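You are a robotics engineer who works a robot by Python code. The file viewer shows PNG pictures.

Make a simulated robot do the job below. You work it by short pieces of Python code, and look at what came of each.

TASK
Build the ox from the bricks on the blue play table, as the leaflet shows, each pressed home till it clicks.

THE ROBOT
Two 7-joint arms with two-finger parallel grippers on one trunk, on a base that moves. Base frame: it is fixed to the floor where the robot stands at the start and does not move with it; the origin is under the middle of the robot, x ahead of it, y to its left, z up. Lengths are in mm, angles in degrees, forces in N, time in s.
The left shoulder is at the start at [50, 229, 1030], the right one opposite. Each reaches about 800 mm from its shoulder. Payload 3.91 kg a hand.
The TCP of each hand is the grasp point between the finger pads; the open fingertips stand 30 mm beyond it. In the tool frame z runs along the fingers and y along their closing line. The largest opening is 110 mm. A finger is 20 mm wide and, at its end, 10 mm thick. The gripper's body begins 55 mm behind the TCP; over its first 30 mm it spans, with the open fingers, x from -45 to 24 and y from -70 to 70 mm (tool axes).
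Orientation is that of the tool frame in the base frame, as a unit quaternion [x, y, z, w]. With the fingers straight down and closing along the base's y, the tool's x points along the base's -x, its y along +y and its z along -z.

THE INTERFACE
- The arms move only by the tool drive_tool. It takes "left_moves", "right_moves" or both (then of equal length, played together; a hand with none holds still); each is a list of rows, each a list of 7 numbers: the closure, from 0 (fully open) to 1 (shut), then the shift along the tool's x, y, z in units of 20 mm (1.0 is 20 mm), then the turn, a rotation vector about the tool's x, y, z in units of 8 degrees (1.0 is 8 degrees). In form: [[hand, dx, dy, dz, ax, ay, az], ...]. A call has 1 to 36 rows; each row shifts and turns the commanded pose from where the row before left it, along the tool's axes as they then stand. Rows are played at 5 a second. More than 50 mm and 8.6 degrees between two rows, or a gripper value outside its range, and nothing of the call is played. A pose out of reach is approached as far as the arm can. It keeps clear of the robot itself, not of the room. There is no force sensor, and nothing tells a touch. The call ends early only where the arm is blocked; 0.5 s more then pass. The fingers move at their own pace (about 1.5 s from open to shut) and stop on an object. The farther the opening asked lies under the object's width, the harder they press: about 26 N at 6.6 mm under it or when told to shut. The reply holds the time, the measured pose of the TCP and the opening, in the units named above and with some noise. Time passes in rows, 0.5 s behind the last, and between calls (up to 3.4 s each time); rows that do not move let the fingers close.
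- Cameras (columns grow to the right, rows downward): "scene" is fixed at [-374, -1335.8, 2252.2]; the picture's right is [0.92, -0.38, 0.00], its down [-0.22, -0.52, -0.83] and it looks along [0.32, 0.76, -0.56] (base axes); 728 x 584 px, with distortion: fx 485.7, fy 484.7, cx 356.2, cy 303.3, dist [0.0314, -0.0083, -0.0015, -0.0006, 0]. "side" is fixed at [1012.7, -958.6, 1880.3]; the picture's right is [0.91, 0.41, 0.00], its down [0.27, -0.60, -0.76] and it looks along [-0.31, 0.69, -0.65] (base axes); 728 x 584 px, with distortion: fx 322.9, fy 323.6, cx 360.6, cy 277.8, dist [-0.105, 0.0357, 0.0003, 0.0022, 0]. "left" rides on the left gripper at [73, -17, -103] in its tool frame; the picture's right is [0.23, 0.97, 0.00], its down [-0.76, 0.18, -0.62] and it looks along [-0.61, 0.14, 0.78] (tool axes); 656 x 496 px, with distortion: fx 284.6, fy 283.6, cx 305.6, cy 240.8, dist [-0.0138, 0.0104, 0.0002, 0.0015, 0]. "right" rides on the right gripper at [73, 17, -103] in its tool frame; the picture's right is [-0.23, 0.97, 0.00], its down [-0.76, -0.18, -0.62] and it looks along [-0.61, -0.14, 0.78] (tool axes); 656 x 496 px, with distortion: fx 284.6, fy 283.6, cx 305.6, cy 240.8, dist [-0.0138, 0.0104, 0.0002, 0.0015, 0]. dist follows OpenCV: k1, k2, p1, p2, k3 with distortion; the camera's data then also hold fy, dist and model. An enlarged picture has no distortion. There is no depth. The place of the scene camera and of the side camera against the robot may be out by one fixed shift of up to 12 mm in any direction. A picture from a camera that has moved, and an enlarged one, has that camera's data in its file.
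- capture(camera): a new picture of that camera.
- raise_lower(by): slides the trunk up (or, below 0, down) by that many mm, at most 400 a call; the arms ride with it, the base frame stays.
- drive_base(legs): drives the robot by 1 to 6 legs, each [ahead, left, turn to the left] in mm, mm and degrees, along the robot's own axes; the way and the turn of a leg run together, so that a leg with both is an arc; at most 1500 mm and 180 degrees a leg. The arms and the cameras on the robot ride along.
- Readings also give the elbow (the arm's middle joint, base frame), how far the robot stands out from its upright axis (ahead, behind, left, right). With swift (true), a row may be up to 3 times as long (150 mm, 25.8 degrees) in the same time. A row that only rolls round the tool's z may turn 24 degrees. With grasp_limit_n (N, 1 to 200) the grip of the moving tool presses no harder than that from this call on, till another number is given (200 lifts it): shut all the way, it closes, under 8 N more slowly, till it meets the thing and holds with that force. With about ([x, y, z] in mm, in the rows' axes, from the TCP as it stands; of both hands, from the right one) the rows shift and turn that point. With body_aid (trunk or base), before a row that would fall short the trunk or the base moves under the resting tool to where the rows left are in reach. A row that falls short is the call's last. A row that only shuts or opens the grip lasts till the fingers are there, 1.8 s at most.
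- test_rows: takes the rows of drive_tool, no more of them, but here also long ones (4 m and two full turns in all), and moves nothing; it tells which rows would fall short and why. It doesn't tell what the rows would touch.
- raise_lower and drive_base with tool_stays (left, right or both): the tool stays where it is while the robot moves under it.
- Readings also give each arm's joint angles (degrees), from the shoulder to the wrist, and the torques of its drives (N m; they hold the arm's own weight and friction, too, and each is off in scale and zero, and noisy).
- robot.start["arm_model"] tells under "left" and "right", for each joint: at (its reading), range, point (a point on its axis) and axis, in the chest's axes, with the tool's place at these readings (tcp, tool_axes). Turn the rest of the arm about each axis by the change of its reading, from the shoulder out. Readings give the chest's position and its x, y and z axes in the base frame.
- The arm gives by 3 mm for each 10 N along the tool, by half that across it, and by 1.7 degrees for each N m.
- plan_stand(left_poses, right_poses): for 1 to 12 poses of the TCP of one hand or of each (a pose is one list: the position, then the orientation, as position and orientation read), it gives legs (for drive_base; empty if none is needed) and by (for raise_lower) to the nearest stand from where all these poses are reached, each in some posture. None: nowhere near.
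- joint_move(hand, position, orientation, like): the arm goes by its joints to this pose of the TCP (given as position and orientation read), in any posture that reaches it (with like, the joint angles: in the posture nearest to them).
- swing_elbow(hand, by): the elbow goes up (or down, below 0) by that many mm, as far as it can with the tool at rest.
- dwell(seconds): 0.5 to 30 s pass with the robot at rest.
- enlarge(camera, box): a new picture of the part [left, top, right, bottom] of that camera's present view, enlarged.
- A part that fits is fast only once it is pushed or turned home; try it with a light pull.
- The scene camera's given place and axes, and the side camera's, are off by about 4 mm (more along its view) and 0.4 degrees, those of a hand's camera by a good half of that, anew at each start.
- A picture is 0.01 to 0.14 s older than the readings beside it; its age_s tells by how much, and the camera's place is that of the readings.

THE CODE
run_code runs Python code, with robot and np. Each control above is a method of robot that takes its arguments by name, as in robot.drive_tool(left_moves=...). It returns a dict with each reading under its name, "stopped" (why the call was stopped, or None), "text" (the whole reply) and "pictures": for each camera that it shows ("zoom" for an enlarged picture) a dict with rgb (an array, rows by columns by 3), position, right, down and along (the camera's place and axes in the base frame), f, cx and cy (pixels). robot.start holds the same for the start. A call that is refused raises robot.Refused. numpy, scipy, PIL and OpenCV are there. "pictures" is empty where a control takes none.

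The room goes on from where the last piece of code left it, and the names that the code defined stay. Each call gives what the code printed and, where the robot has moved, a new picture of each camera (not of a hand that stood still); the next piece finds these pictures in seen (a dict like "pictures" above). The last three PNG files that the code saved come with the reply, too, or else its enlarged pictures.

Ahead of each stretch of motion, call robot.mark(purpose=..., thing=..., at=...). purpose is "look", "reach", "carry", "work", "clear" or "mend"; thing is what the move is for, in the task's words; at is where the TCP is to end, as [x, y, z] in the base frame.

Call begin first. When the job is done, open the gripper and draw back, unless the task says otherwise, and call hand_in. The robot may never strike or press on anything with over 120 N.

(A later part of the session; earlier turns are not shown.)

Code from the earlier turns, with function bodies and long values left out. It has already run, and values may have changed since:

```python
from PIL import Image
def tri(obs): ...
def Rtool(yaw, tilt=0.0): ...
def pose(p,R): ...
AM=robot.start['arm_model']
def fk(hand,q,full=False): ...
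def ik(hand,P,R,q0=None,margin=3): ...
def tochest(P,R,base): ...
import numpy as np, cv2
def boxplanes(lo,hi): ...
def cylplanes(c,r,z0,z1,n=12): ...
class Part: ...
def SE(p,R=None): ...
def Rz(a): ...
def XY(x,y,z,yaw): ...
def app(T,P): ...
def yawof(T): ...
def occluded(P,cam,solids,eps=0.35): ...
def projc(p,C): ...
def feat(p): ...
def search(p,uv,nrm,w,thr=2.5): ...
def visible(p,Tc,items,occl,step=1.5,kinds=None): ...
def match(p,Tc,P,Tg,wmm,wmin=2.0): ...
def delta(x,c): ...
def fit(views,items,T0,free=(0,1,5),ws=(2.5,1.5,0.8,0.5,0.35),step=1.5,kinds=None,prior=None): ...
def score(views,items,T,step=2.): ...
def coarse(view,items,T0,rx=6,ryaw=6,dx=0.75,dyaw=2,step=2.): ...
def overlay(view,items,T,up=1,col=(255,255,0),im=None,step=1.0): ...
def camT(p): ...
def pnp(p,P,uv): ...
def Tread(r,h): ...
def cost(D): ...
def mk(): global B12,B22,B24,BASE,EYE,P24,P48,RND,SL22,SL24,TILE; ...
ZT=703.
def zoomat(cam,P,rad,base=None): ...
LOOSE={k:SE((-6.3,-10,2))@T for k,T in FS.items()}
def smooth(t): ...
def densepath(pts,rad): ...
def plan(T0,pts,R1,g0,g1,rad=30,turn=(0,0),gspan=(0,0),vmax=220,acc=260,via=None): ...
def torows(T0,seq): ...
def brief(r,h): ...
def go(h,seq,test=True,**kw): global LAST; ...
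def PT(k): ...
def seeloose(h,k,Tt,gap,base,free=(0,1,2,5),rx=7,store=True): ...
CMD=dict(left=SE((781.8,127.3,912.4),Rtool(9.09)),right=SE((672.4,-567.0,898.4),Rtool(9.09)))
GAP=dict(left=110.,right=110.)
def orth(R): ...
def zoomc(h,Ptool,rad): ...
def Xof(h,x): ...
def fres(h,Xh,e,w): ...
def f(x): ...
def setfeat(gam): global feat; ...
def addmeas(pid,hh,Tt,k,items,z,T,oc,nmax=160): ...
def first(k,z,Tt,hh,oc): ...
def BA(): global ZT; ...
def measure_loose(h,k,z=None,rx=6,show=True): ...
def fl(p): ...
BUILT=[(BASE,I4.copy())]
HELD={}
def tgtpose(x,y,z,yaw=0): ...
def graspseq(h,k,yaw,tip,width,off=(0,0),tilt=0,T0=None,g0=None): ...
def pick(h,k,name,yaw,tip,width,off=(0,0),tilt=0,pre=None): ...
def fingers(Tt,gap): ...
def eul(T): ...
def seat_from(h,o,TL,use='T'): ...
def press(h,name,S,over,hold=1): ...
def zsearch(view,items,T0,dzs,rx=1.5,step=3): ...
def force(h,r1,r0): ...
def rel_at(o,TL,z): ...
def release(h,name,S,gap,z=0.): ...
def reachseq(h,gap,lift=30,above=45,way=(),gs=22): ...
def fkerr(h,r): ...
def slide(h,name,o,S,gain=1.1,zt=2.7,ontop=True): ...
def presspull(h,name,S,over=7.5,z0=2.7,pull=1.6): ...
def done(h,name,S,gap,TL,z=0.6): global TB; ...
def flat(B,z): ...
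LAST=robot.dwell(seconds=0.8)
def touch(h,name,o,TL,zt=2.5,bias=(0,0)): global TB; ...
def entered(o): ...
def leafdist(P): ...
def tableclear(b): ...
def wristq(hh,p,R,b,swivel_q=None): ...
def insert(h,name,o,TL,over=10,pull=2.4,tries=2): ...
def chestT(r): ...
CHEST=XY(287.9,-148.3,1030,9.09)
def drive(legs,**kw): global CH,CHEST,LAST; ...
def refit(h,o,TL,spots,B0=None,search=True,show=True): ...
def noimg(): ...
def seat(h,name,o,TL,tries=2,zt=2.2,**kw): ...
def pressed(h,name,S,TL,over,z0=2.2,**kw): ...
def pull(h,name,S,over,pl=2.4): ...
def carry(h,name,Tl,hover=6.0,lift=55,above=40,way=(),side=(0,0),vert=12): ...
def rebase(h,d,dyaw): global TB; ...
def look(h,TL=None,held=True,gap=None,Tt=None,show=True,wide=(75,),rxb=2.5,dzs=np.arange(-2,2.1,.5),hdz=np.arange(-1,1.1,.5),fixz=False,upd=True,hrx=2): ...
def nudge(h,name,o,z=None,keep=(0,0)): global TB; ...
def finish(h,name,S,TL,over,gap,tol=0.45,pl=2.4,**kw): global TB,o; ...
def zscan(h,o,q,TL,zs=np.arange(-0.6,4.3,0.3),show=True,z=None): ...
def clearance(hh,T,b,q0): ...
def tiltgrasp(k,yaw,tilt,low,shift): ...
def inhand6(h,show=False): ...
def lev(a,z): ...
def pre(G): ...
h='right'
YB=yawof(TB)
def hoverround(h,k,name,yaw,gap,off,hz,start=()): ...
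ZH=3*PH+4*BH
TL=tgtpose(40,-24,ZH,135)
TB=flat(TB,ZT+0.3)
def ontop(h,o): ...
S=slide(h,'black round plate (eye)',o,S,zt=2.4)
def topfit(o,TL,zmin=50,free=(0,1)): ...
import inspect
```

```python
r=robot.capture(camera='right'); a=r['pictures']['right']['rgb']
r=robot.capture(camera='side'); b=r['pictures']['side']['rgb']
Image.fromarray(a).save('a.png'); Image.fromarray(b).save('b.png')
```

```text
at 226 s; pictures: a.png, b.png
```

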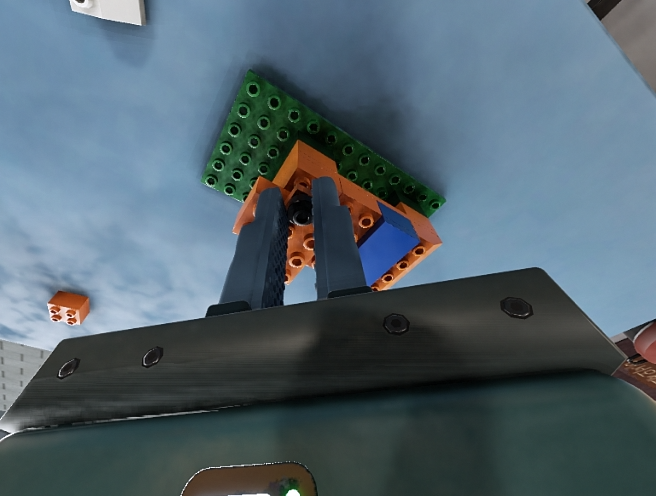

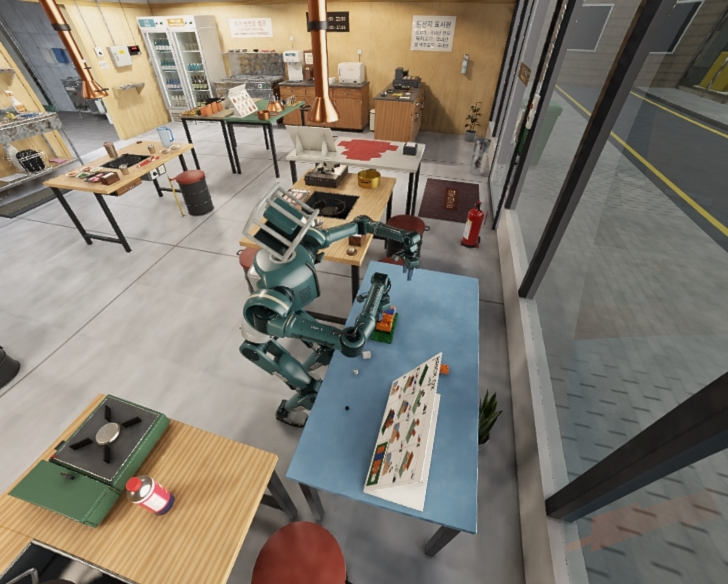

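```python
print(TB, HELD, {k:(v[:3,3].round(1), round(yawof(v),1)) for k,v in LOOSE.items()})
print(len(BUILT), ZH, YB)
r=robot.capture(camera='scene'); Image.fromarray(r['pictures']['scene']['rgb']).save('a.png')
import os; print([f for f in os.listdir('.') if f.endswith('.png')])
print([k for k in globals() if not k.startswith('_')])
```

```text
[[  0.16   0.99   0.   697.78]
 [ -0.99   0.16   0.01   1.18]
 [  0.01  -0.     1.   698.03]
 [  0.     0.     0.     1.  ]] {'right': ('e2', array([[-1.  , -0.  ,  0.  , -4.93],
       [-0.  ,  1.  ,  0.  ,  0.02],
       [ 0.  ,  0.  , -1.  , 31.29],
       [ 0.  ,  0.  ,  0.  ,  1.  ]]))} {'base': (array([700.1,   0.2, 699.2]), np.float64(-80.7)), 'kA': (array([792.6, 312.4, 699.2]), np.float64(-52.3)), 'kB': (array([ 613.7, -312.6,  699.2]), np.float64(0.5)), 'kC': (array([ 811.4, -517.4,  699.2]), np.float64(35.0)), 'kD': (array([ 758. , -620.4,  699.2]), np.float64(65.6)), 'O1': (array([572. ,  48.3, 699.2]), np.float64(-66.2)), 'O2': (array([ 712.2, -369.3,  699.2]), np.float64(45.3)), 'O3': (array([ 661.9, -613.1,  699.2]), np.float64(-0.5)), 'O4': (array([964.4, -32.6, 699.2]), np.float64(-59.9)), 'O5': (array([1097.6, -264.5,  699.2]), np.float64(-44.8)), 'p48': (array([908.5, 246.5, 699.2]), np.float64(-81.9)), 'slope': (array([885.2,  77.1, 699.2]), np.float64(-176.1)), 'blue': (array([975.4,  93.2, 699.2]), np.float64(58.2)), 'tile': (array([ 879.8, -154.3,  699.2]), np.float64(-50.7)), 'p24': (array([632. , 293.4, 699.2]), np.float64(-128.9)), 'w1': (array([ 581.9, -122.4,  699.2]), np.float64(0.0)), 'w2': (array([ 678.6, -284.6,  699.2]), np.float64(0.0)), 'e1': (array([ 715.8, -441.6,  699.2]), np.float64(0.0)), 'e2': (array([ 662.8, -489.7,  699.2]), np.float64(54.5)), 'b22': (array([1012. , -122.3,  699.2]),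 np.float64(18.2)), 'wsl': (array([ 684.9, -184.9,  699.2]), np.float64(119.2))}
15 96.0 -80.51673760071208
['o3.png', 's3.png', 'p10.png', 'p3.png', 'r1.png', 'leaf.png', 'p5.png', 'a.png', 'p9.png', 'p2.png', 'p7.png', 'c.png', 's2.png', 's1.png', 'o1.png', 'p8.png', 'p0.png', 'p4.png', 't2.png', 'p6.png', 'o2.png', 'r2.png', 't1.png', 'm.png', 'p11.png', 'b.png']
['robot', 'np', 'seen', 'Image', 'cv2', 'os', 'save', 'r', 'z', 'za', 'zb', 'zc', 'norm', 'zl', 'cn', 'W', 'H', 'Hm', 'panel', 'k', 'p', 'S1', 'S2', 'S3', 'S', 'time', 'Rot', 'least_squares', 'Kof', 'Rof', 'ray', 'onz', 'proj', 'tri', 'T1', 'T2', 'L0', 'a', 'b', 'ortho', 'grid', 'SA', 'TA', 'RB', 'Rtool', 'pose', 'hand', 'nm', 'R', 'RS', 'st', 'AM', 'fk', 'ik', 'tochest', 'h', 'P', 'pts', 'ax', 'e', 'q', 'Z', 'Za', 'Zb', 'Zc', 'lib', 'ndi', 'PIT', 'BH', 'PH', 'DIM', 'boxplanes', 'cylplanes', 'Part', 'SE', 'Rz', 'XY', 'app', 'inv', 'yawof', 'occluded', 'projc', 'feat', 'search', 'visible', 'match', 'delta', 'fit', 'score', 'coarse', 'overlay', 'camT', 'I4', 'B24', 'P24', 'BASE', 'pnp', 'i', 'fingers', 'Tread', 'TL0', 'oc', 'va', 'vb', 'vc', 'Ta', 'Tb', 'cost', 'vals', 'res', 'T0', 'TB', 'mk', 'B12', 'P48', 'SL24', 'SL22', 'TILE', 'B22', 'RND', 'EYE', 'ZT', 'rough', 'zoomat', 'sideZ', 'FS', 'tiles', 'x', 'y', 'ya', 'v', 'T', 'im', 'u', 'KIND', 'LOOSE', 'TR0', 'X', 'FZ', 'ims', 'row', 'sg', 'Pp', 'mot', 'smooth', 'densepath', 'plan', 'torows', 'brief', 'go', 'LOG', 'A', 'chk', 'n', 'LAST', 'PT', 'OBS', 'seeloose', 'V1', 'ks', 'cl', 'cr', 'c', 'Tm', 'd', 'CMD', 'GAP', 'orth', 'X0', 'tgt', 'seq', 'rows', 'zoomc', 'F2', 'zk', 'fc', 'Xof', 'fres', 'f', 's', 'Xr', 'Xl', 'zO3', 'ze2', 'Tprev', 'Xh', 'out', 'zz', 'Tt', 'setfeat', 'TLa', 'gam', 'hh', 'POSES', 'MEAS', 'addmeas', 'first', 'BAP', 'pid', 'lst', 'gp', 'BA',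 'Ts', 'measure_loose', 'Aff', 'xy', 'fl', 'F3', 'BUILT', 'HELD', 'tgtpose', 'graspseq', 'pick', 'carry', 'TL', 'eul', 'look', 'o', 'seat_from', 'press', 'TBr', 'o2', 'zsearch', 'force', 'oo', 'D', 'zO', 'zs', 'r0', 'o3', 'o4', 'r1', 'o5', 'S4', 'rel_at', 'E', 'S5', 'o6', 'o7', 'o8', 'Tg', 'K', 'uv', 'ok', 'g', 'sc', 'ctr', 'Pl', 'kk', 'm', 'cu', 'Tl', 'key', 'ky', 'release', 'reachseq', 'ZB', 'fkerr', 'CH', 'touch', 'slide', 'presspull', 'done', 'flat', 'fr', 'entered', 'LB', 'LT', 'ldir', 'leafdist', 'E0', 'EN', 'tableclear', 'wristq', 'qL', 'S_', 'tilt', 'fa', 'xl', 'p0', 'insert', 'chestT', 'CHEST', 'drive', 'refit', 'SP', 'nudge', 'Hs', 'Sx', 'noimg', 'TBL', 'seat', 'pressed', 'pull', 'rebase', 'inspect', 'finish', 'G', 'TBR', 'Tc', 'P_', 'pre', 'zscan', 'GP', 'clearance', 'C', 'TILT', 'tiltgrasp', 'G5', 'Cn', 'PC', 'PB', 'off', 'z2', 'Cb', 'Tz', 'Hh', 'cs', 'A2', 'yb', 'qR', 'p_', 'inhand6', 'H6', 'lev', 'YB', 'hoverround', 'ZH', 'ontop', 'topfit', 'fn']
at 226 s; pictures: a.png
```

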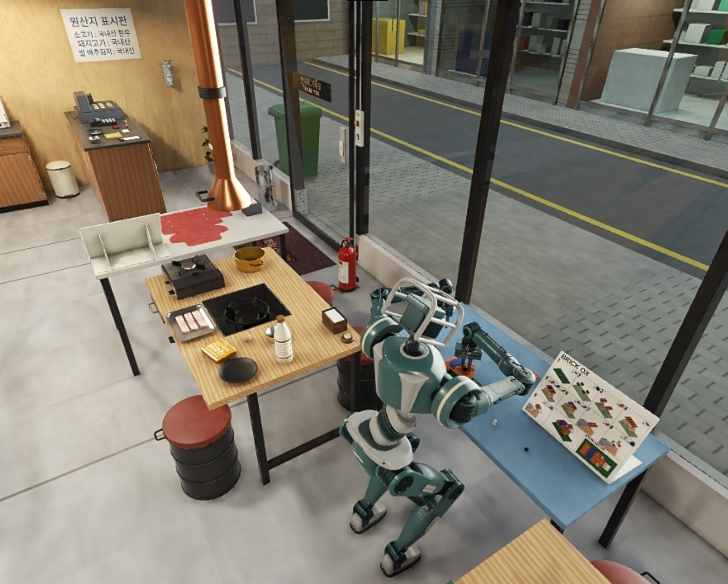

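```python
for f in ['leaf.png','p7.png','p8.png','p9.png','p10.png','p11.png','p6.png']:
    print(f, Image.open(f).size)
Image.open('leaf.png').save('a.png'); Image.open('p7.png').save('b.png'); Image.open('p8.png').save('c.png')
```

```text
leaf.png (728, 581)
p7.png (1166, 990)
p8.png (1166, 990)
p9.png (1166, 990)
p10.png (1240, 880)
p11.png (1309, 765)
p6.png (1166, 990)
at 226 s; pictures: a.png, b.png, c.png
```

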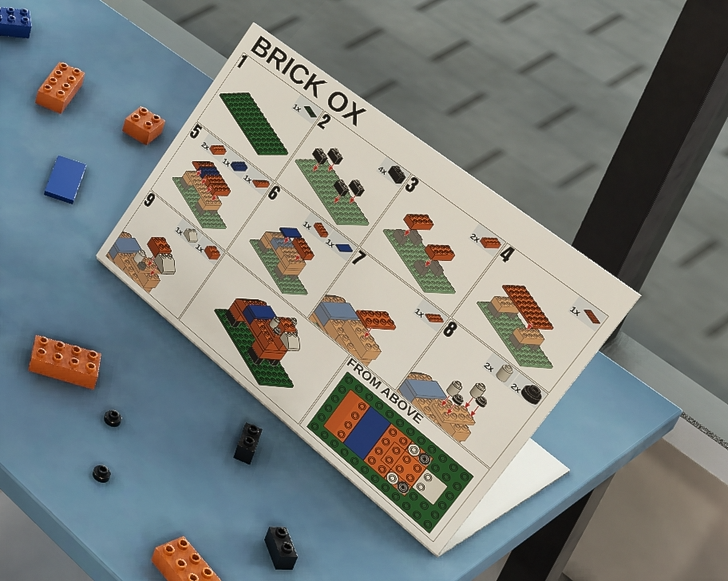

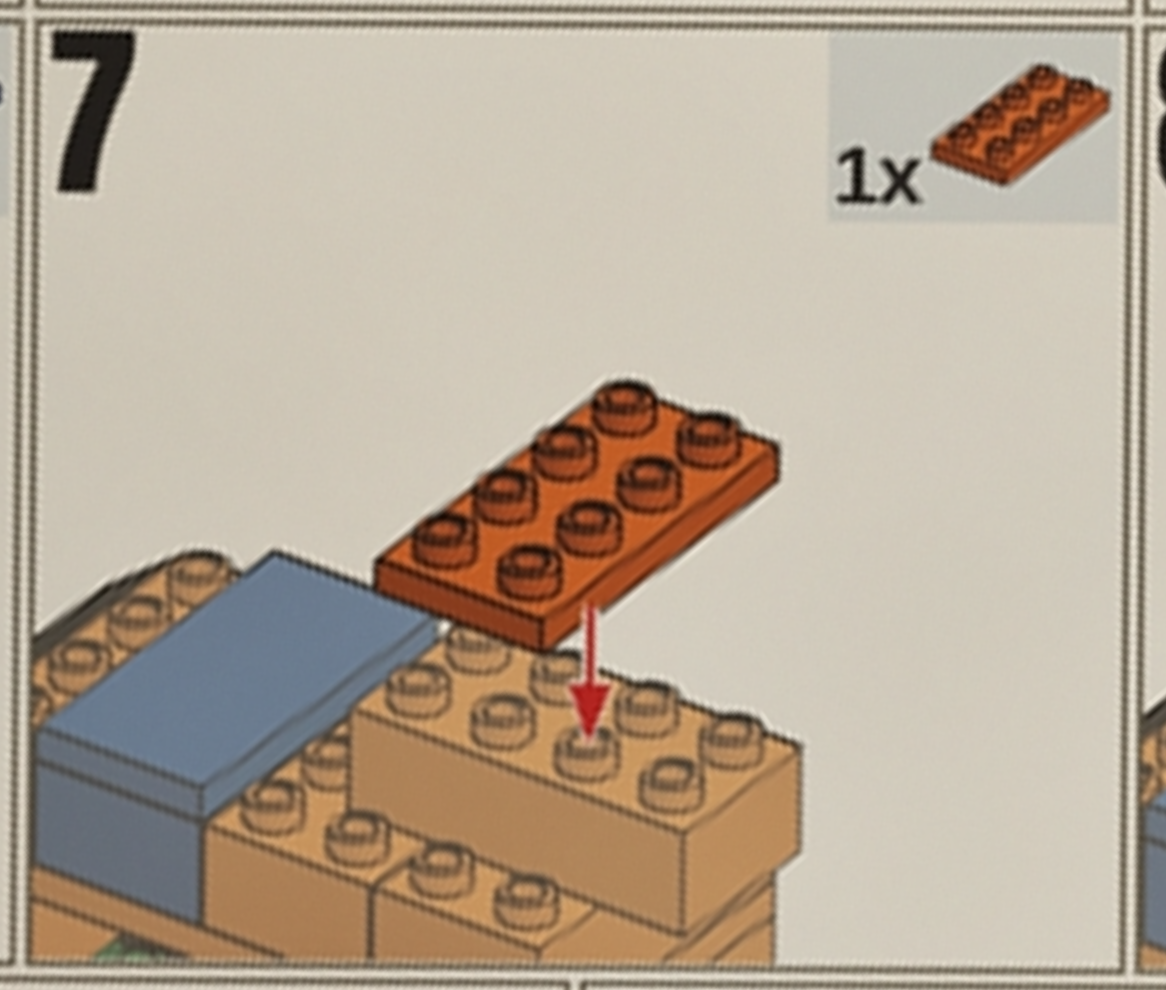

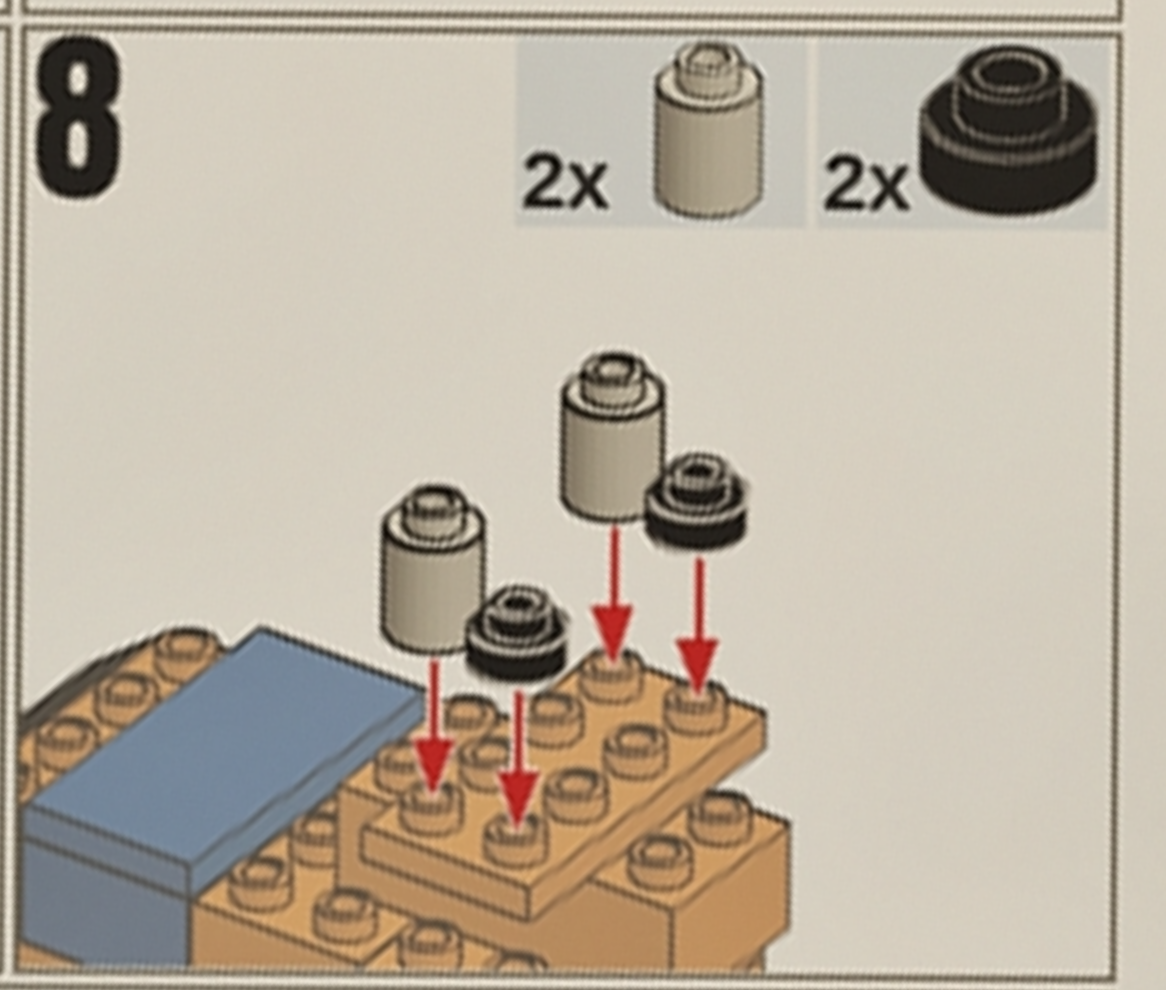

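```python
Image.open('p9.png').save('a.png'); Image.open('p10.png').save('b.png'); Image.open('p11.png').save('c.png')
```

```text
at 226 s; pictures: a.png, b.png, c.png
```

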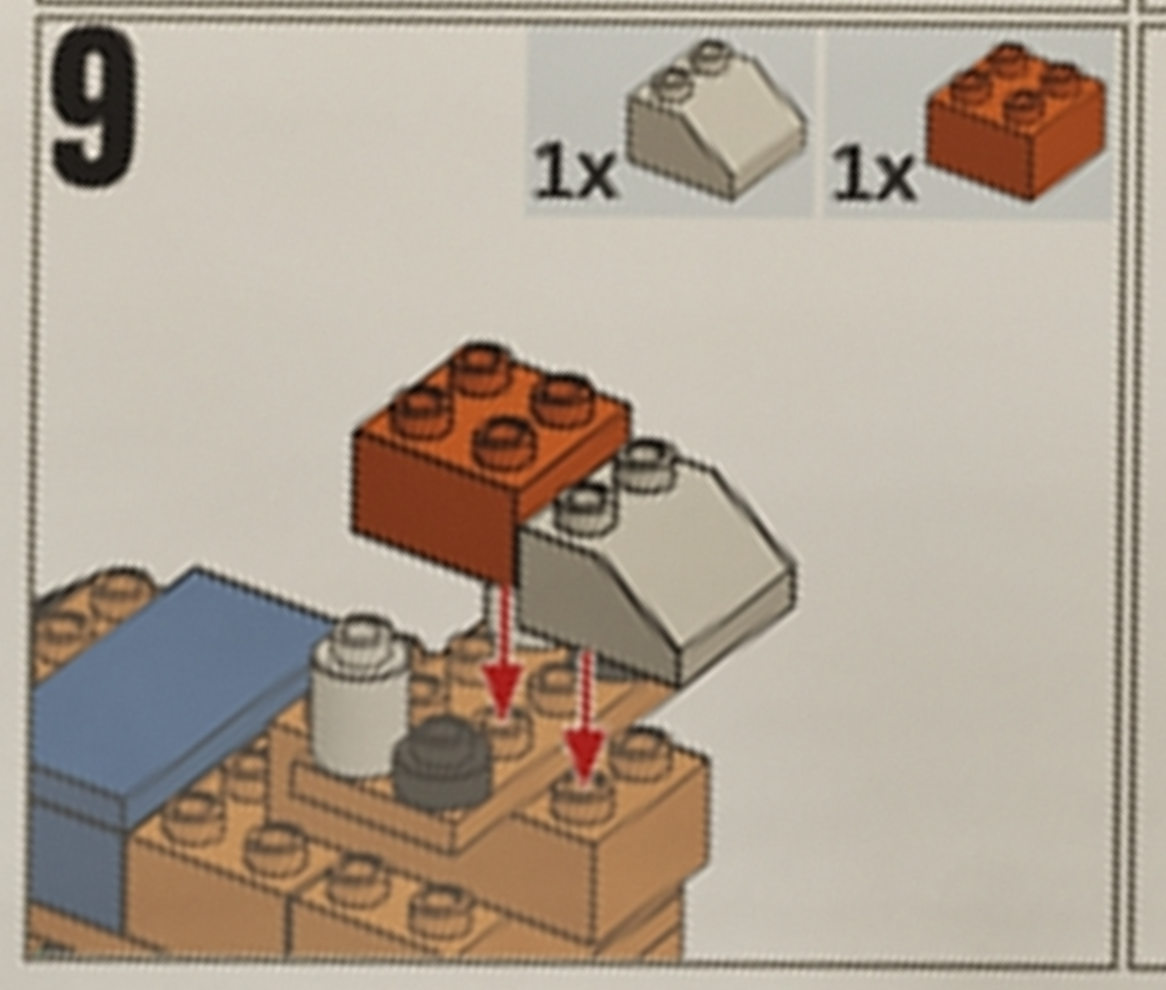

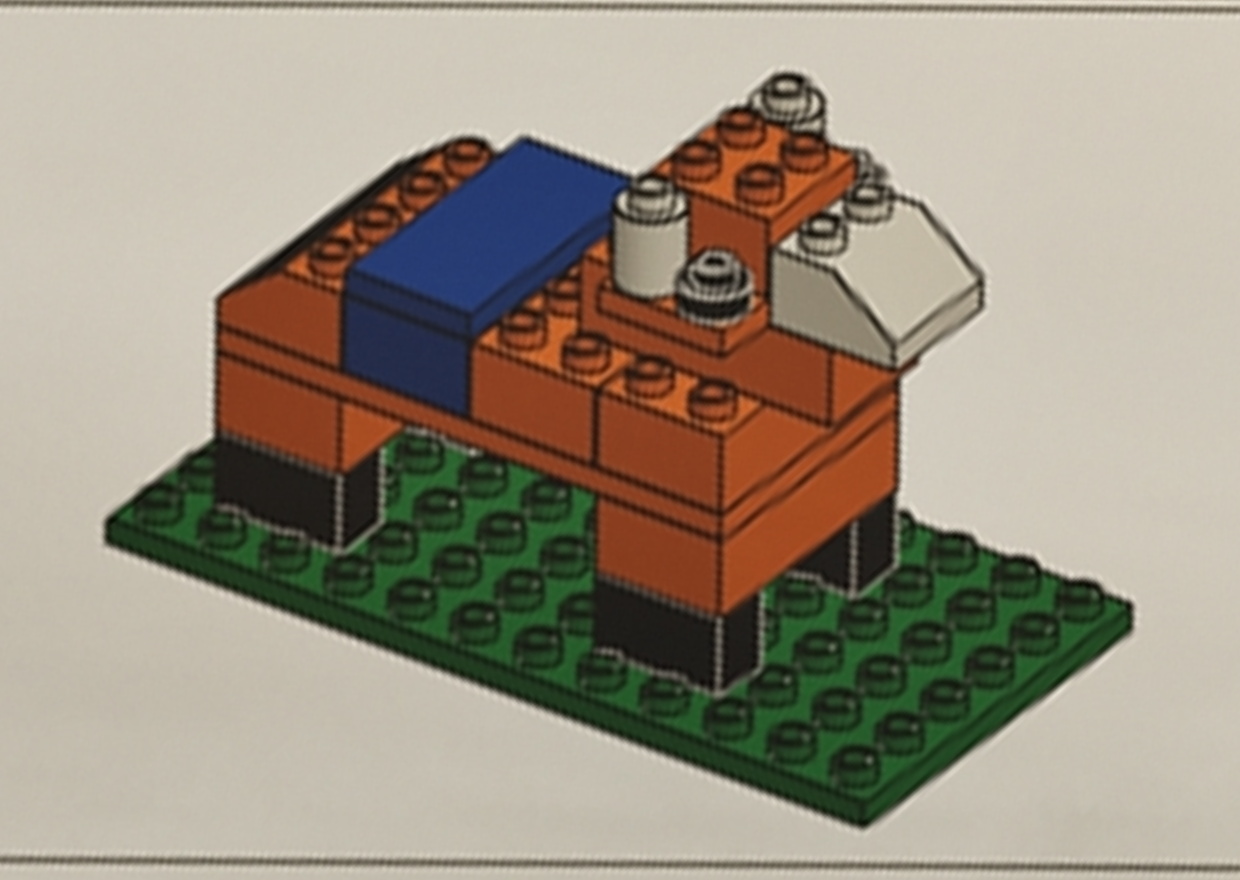

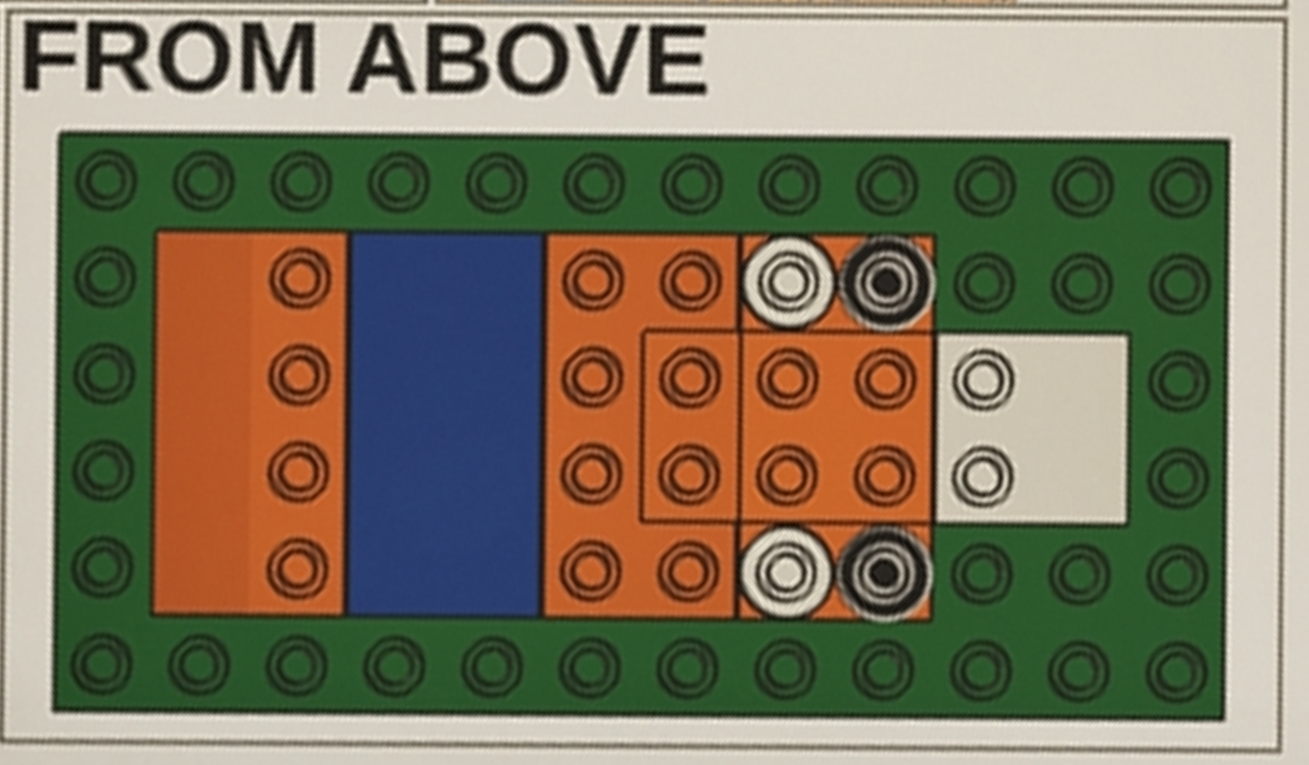

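```python
qR=np.array(LAST['right_joint angles']); print(qR, CHEST, LAST['robot x, y, heading'], LAST['chest position'], LAST["right joints allow a turn about the tool's z of"])
print([j['range'] for j in AM['right']['joints']] if 'joints' in AM['right'] else AM['right'].keys())
b=(CHEST[0],CHEST[1],CHEST[2],0) if len(CHEST)<4 else CHEST
print(b)
for nm,p,ya in [('e1',(715.8,-441.6,731),70),('e1',(715.8,-441.6,731),100),('e1',(715.8,-441.6,731),120),('e1',(715.8,-441.6,731),144.5),('e1t',(733,-38,826),144.5),('w2',(678.6,-284.6,737),99.5),('w1',(581.9,-122.4,737),99.5)]:
    q,e,cl,W=clearance('right',SE(p,Rtool(ya,0)),b,qR); print(nm,ya,np.round(q),round(e,2),cl)
```

```text
[ 81.1   5.2 -82.7  91.   81.2 -96.2  42.6] [[   0.98   -0.21    0.    296.85]
 [   0.21    0.98    0.   -189.65]
 [   0.      0.      1.   1030.  ]
 [   0.      0.      0.      1.  ]] [296.4, -192.3, 12.1] [299.0, -188.3, 1033.8] [130.0, -210.0]
dict_keys(['at', 'range', 'point', 'axis', 'slides', 'tcp', 'tool_axes'])
[[   0.98   -0.21    0.    296.85]
 [   0.21    0.98    0.   -189.65]
 [   0.      0.      1.   1030.  ]
 [   0.      0.      0.      1.  ]]
Traceback (most recent call last):
  File "code101", line 6, in <module>
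    q,e,cl,W=clearance('right',SE(p,Rtool(ya,0)),b,qR); print(nm,ya,np.round(q),round(e,2),cl)
             ~~~~~~~~~^^^^^^^^^^^^^^^^^^^^^^^^^^^^^^^^
  File "code75", line 8, in clearance
    q,e,W=wristq(hh,T[:3,3],T[:3,:3],b,q0); fa=W[3]+np.linspace(0,1,30)[:,None]*(W[5]-W[3]); wr=app(T,[(0,0,z) for z in np.linspace(-190,-120,8)])
          ~~~~~~^^^^^^^^^^^^^^^^^^^^^^^^^^
  File "code52", line 13, in wristq
    q,e=ik(hh,*tochest(p,R,b),q0=swivel_q); P,Rr,pts,ax=fk(hh,q,True); W=pts@Rz(b[2]).T+[b[0],b[1],1030+b[3]]; return q,e,W
               ~~~~~~~^^^^^^^
  File "code11", line 29, in tochest
    return Rb.T@(np.array(P,float)-np.array([base[0],base[1],1030+base[3]])),Rb.T@R
                 ~~~~~~~~~~~~~~~~~^~~~~~~~~~~~~~~~~~~~~~~~~~~~~~~~~~~~~~~~~
ValueError: operands could not be broadcast together with shapes (3,) (3,4)
at 226 s; pictures: none, as the robot has not moved
```

```python
b=(296.85,-189.65,12.2,0); print(AM['right']['range'])
for nm,p,ya in [('e1',(715.8,-441.6,731),70),('e1',(715.8,-441.6,731),100),('e1',(715.8,-441.6,731),120),('e1',(715.8,-441.6,731),144.5),('e1t',(733,-38,826),144.5),('w2',(678.6,-284.6,737),99.5),('w1',(581.9,-122.4,737),99.5)]:
    q,e,cl,W=clearance('right',SE(p,Rtool(ya,0)),b,qR); print(nm,ya,np.round(q),np.round(e,2),cl)
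```

```text
[[-66.0, 170.0], [-23.0, 147.0], [-147.0, 147.0], [2.0, 144.0], [-164.0, 164.0], [-115.0, 115.0], [-172.0, 172.0]]
e1 70 [ 68.  76. -88. 120.  76. -76. -13.] 0.0 [85, 185, 142, 200]
e1 100 [ 72.  76. -92. 120.  77. -75. -43.] 0.0 [96, 185, 142, 170]
e1 120 [ 73.  76. -92. 120.  77. -75. -63.] 0.0 [95, 185, 142, 147]
e1 144.5 [ 73.  76. -93. 120.  77. -75. -87.] 0.0 [104, 185, 142, 122]
e1t 144.5 [ 88.   4. -89.  78.  88. -90. -58.] 0.01 [245, 220, 245, 193]
w2 99.5 [ 73.  50. -92. 123.  73. -83. -13.] 0.0 [115, 204, 161, 189]
w1 99.5 [ 75.  15. -97. 117.  72. -87.  16.] 0.0 [234, 213, 273, 270]
at 226 s; pictures: none, as the robot has not moved
```

```python
h='right'; name='black round plate (eye)'
done(h,name,S,23,TL,z=0.2)
v=hoverround(h,'e1',name,100,27,(-5.7,0),20,start=[CMD[h][:3,3]+[0,0,55]])
print(LOOSE['e1'][:3,3], LAST['right_position'], CMD[h][:3,3])
```

```text
right t 226.8 pos [680.  -44.9 826. ] meas-cmd [2.55 1.1  0.31] rot [-0.15 -0.21  0.07] gap 22.7 stopped None 
   q [80.7, 5.2, -83.0, 91.1, 80.8, -96.0, 42.6] elbow [694.5, -345.4, 985.7] chest [299.0, -188.3, 1033.8]
right t 230.3 pos [ 719.3 -447.2  749.8] meas-cmd [ 2.54 -0.03  0.63] rot [-0.06 -0.25 -0.14] gap 27.3 stopped None 
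   q [66.8, 77.9, -83.1, 120.0, 78.1, -78.7, -45.0] elbow [535.1, -679.4, 1001.8] chest [296.9, -189.0, 1031.5]
e1 [ 714.08 -440.72  699.17] 100.0 {'n': 126, 'of': 129, 'med': 0.088, 'inl': 0.63} moved [-1.69  0.84] | free z [ 714.09 -439.74  697.26] {'n': 127, 'of': 129, 'med': 0.084, 'inl': 0.71}
[ 714.08 -440.72  699.17] [719.3, -447.2, 749.8] [ 716.76 -447.17  749.17]
at 230 s; pictures: scene, right, side, m.png
```

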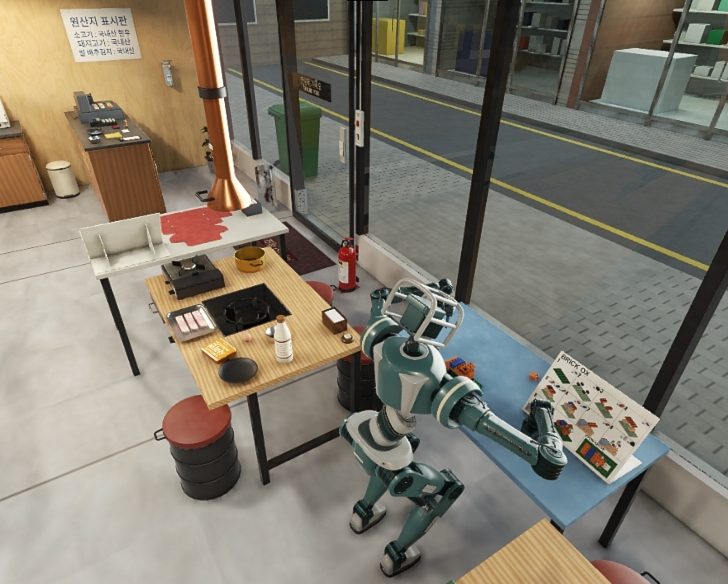

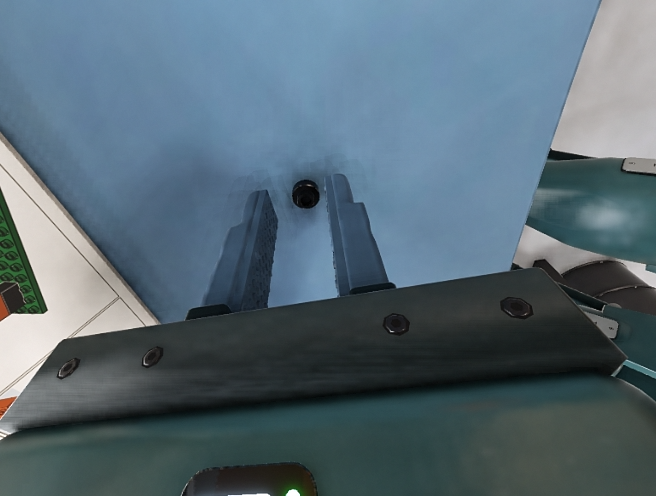

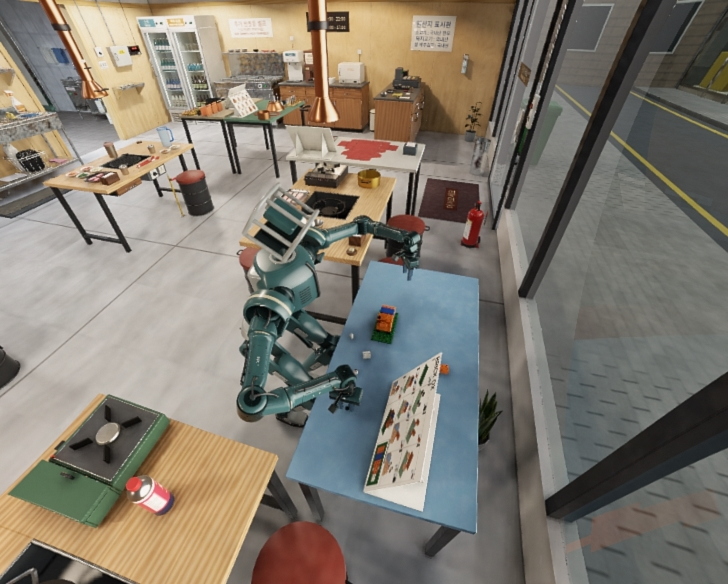

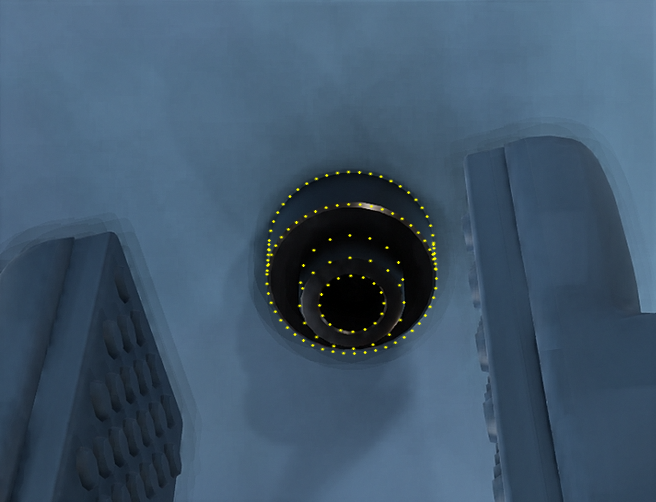

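```python
r=pick(h,'e1',name,100,2.1,15.6,(-5.7,0))
print(HELD[h][1][:3,3])
H=HELD[h][1].copy(); H[2,3]-=0.8; HELD[h]=('e1',H)
z=zoomc(h,[-5.7,0,28],24); Image.fromarray(z['rgb']).save('m.png')
```

```text
right t 231.7 pos [ 718.  -446.1  730.1] meas-cmd [ 2.93  0.23 -1.17] rot [-0.15 -0.18 -0.14] gap 15.1 stopped None 
   q [64.7, 77.0, -84.2, 119.0, 75.9, -76.3, -44.4] elbow [539.0, -671.6, 995.9] chest [296.9, -189.0, 1031.5]
[-5.7  0.  32.1]
at 232 s; pictures: scene, right, side, m.png
```

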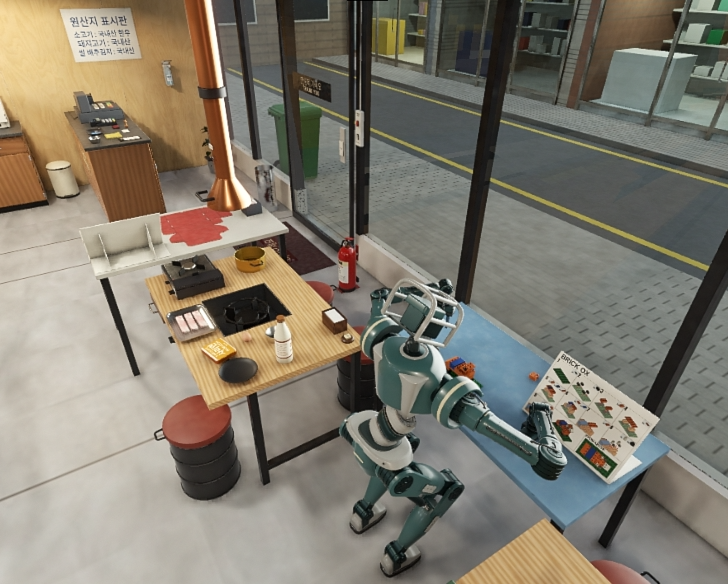

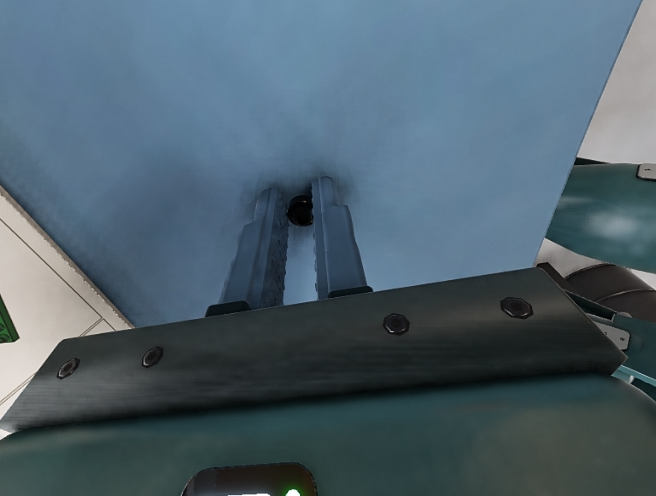

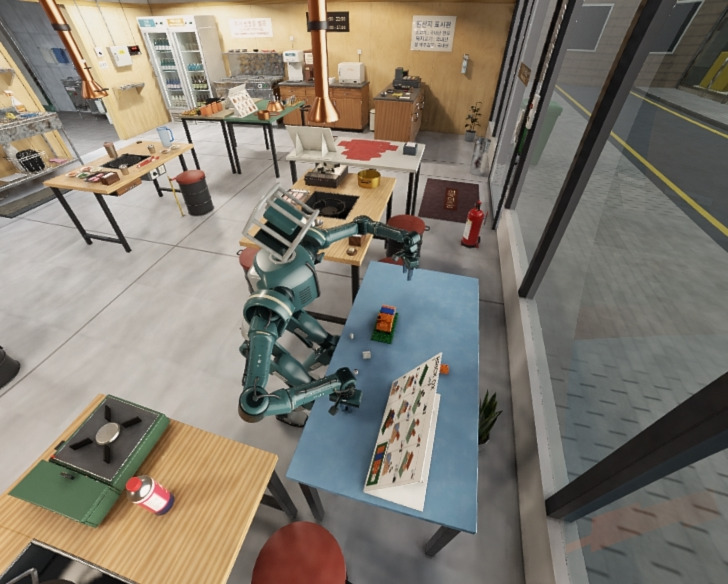

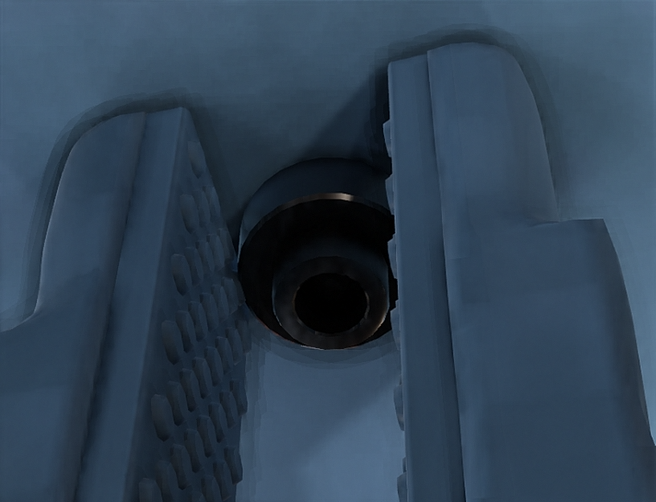

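```python
print(app(TB,[[32,0,96]]),eul(TB)); F=flat(TB,ZT+0.1); print(app(F,[[32,0,96]]),eul(F))
pc=app(TB,[[32,0,96]])[0]+[0.1,-0.3,0]
TB=XY(0,0,ZT-0.3,yawof(TB)); TB[:2,3]=pc[:2]-app(TB,[[32,0,96]])[0][:2]; print(TB[:3,3])
TL=tgtpose(40,24,96,225)
carry(h,name,TL,hover=6.5,lift=115,above=38)
o=look(h,TL,fixz=True,wide=(65,))
```

```text
[[703.15 -29.72 794.24]] [ -0.43  -0.18 -80.74]
[[702.93 -30.4  795.27]] [  0.     0.   -80.74]
[698.1    1.56 698.87]
right t 235.8 pos [734.9 -36.4 833.6] meas-cmd [2.04 0.98 0.93] rot [-0.11 -0.33  0.15] gap 15.1 stopped None 
   q [83.3, 3.1, -83.1, 78.0, 82.3, -94.9, -57.8] elbow [694.9, -332.4, 1001.3] chest [297.4, -188.7, 1034.0]
held: shift [-0.07  0.03  0.  ] yaw -0.00 0.75 | pnp z -3.14 | 6dof tilt [0.48 1.52] 0.78
build: shift [ 0.6   1.29 -0.08] rot [ 0.46 -0.21  0.18] {'n': 2311, 'of': 2335, 'med': 0.089, 'inl': 0.73}
 part vs seat [-0.08 -0.56  6.25] [-0.46  0.21 -0.18] | 6dof [-1.93 -1.49  3.02] [ 0.27 -1.21 -0.17]
at 236 s; pictures: scene, right, side, m.png
```

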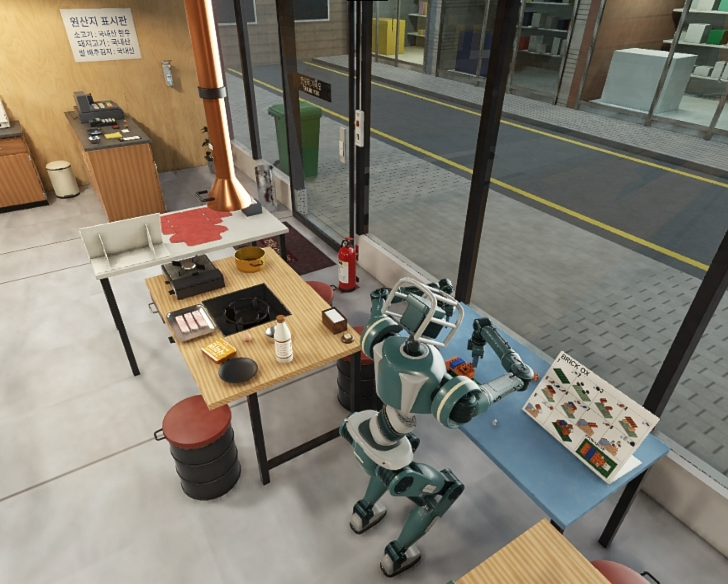

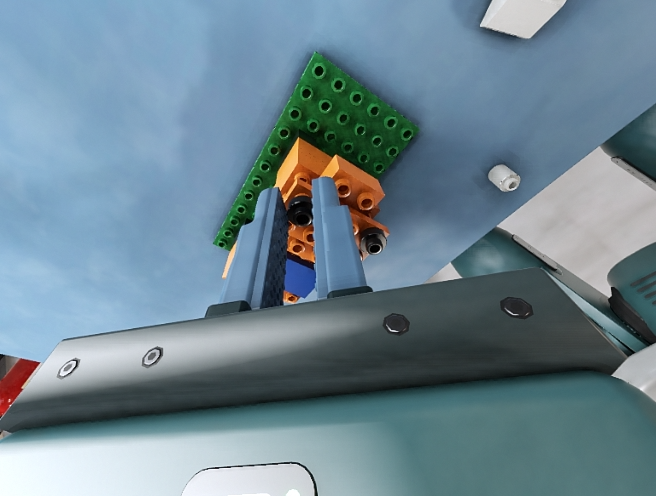

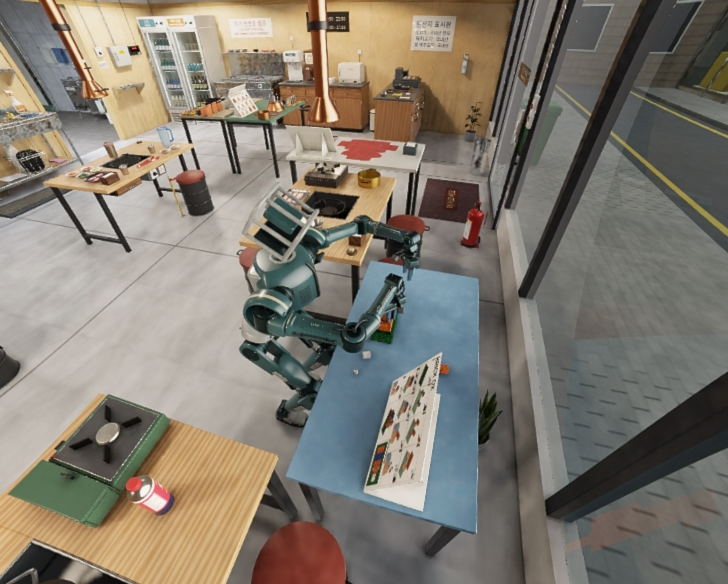

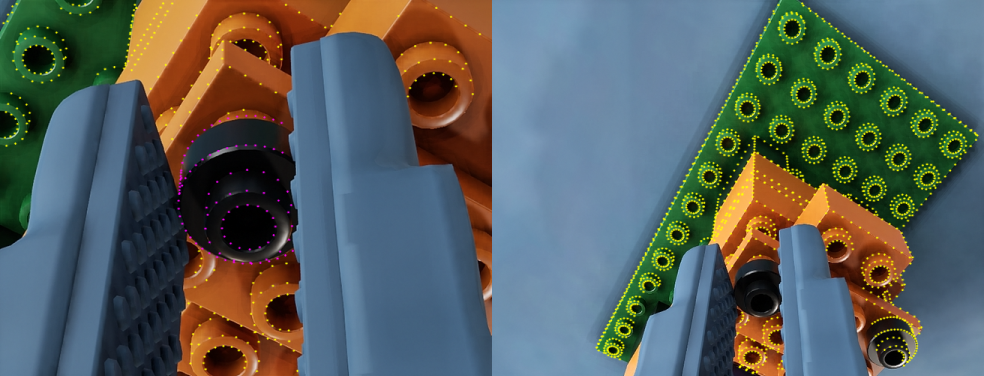

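```python
r0=LAST
S=touch(h,name,o,TL,zt=2.4,bias=(0.2,0.05))
o=look(h,TL,fixz=True,wide=(65,))
```

```text
right t 237.3 pos [736.5 -37.8 829.8] meas-cmd [ 2.99 -0.24  0.98] rot [-0.14 -0.44  0.01] gap 15.1 stopped None 
   q [82.9, 3.2, -83.2, 77.8, 82.1, -94.6, -58.1] elbow [696.0, -337.7, 998.0] chest [297.2, -188.7, 1034.1]
held: shift [ 0.   -0.01  0.  ] yaw 0.00 0.67 | pnp z -2.69 | 6dof tilt [-0.11  1.38] 0.79
build: shift [ 0.11  0.08 -0.56] rot [ 0.04 -0.06  0.07] {'n': 2290, 'of': 2315, 'med': 0.086, 'inl': 0.73}
 part vs seat [ 0.2  -0.04  2.9 ] [-0.5   0.27 -0.25] | 6dof [-1.59 -0.87 -0.16] [ 0.55 -0.63 -0.25]
at 237 s; pictures: scene, right, side, m.png
```

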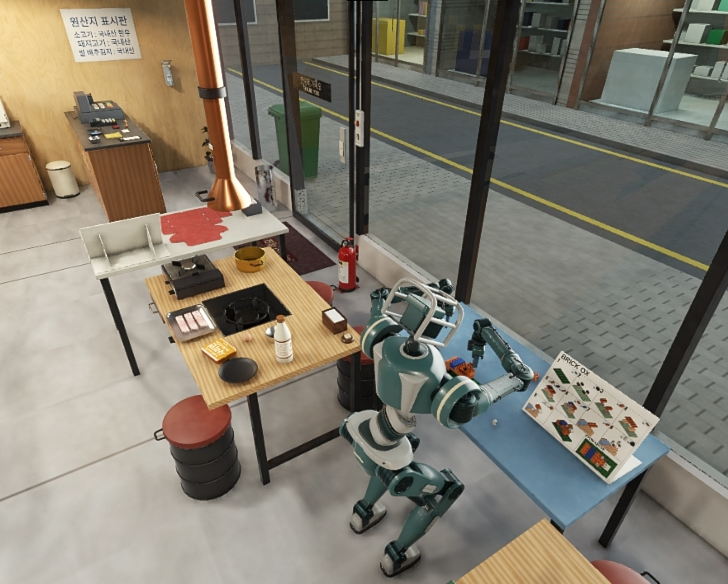

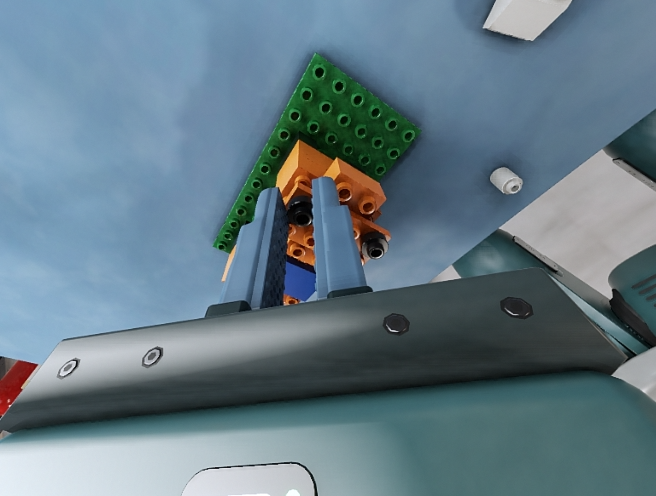

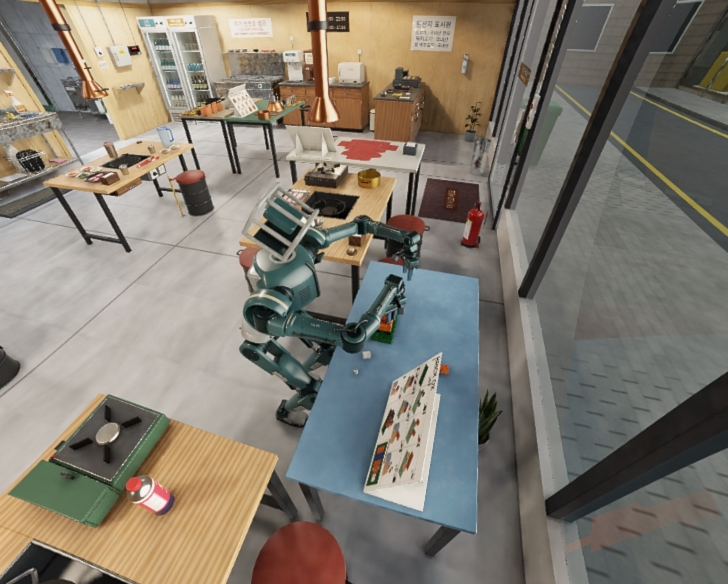

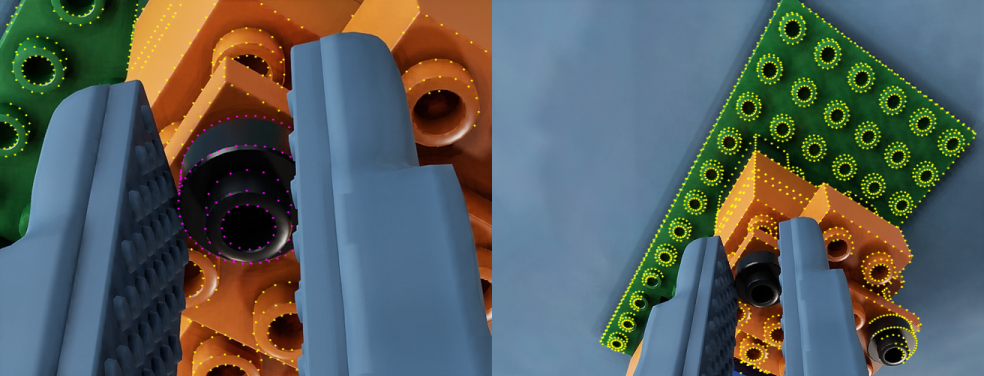

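```python
o=pressed(h,name,S,TL,4.0,z0=2.4,fixz=True,wide=(65,))
```

```text
right t 238.2 pos [734.7 -37.1 827.4] meas-cmd [1.19 0.46 4.98] rot [-0.11 -0.33  0.15] gap 15.1 stopped None 
   q [82.5, 3.2, -83.4, 77.7, 81.7, -94.3, -58.2] elbow [694.9, -336.4, 997.5] chest [296.9, -188.9, 1034.2]
force [ 0.22  1.38 -8.59]
held: shift [-0.01 -0.01  0.  ] yaw -0.00 0.71 | pnp z -2.42 | 6dof tilt [-0.53  0.86] 0.69
build: shift [ 0.13 -0.12  0.06] rot [-0.05 -0.06  0.15] {'n': 2246, 'of': 2275, 'med': 0.092, 'inl': 0.72}
 part vs seat [ 0.2  -0.06 -0.09] [-0.41  0.27 -0.33] | 6dof [-1.43 -0.78 -2.78] [ 0.57  0.04 -0.33]
at 238 s; pictures: scene, right, side, m.png
```

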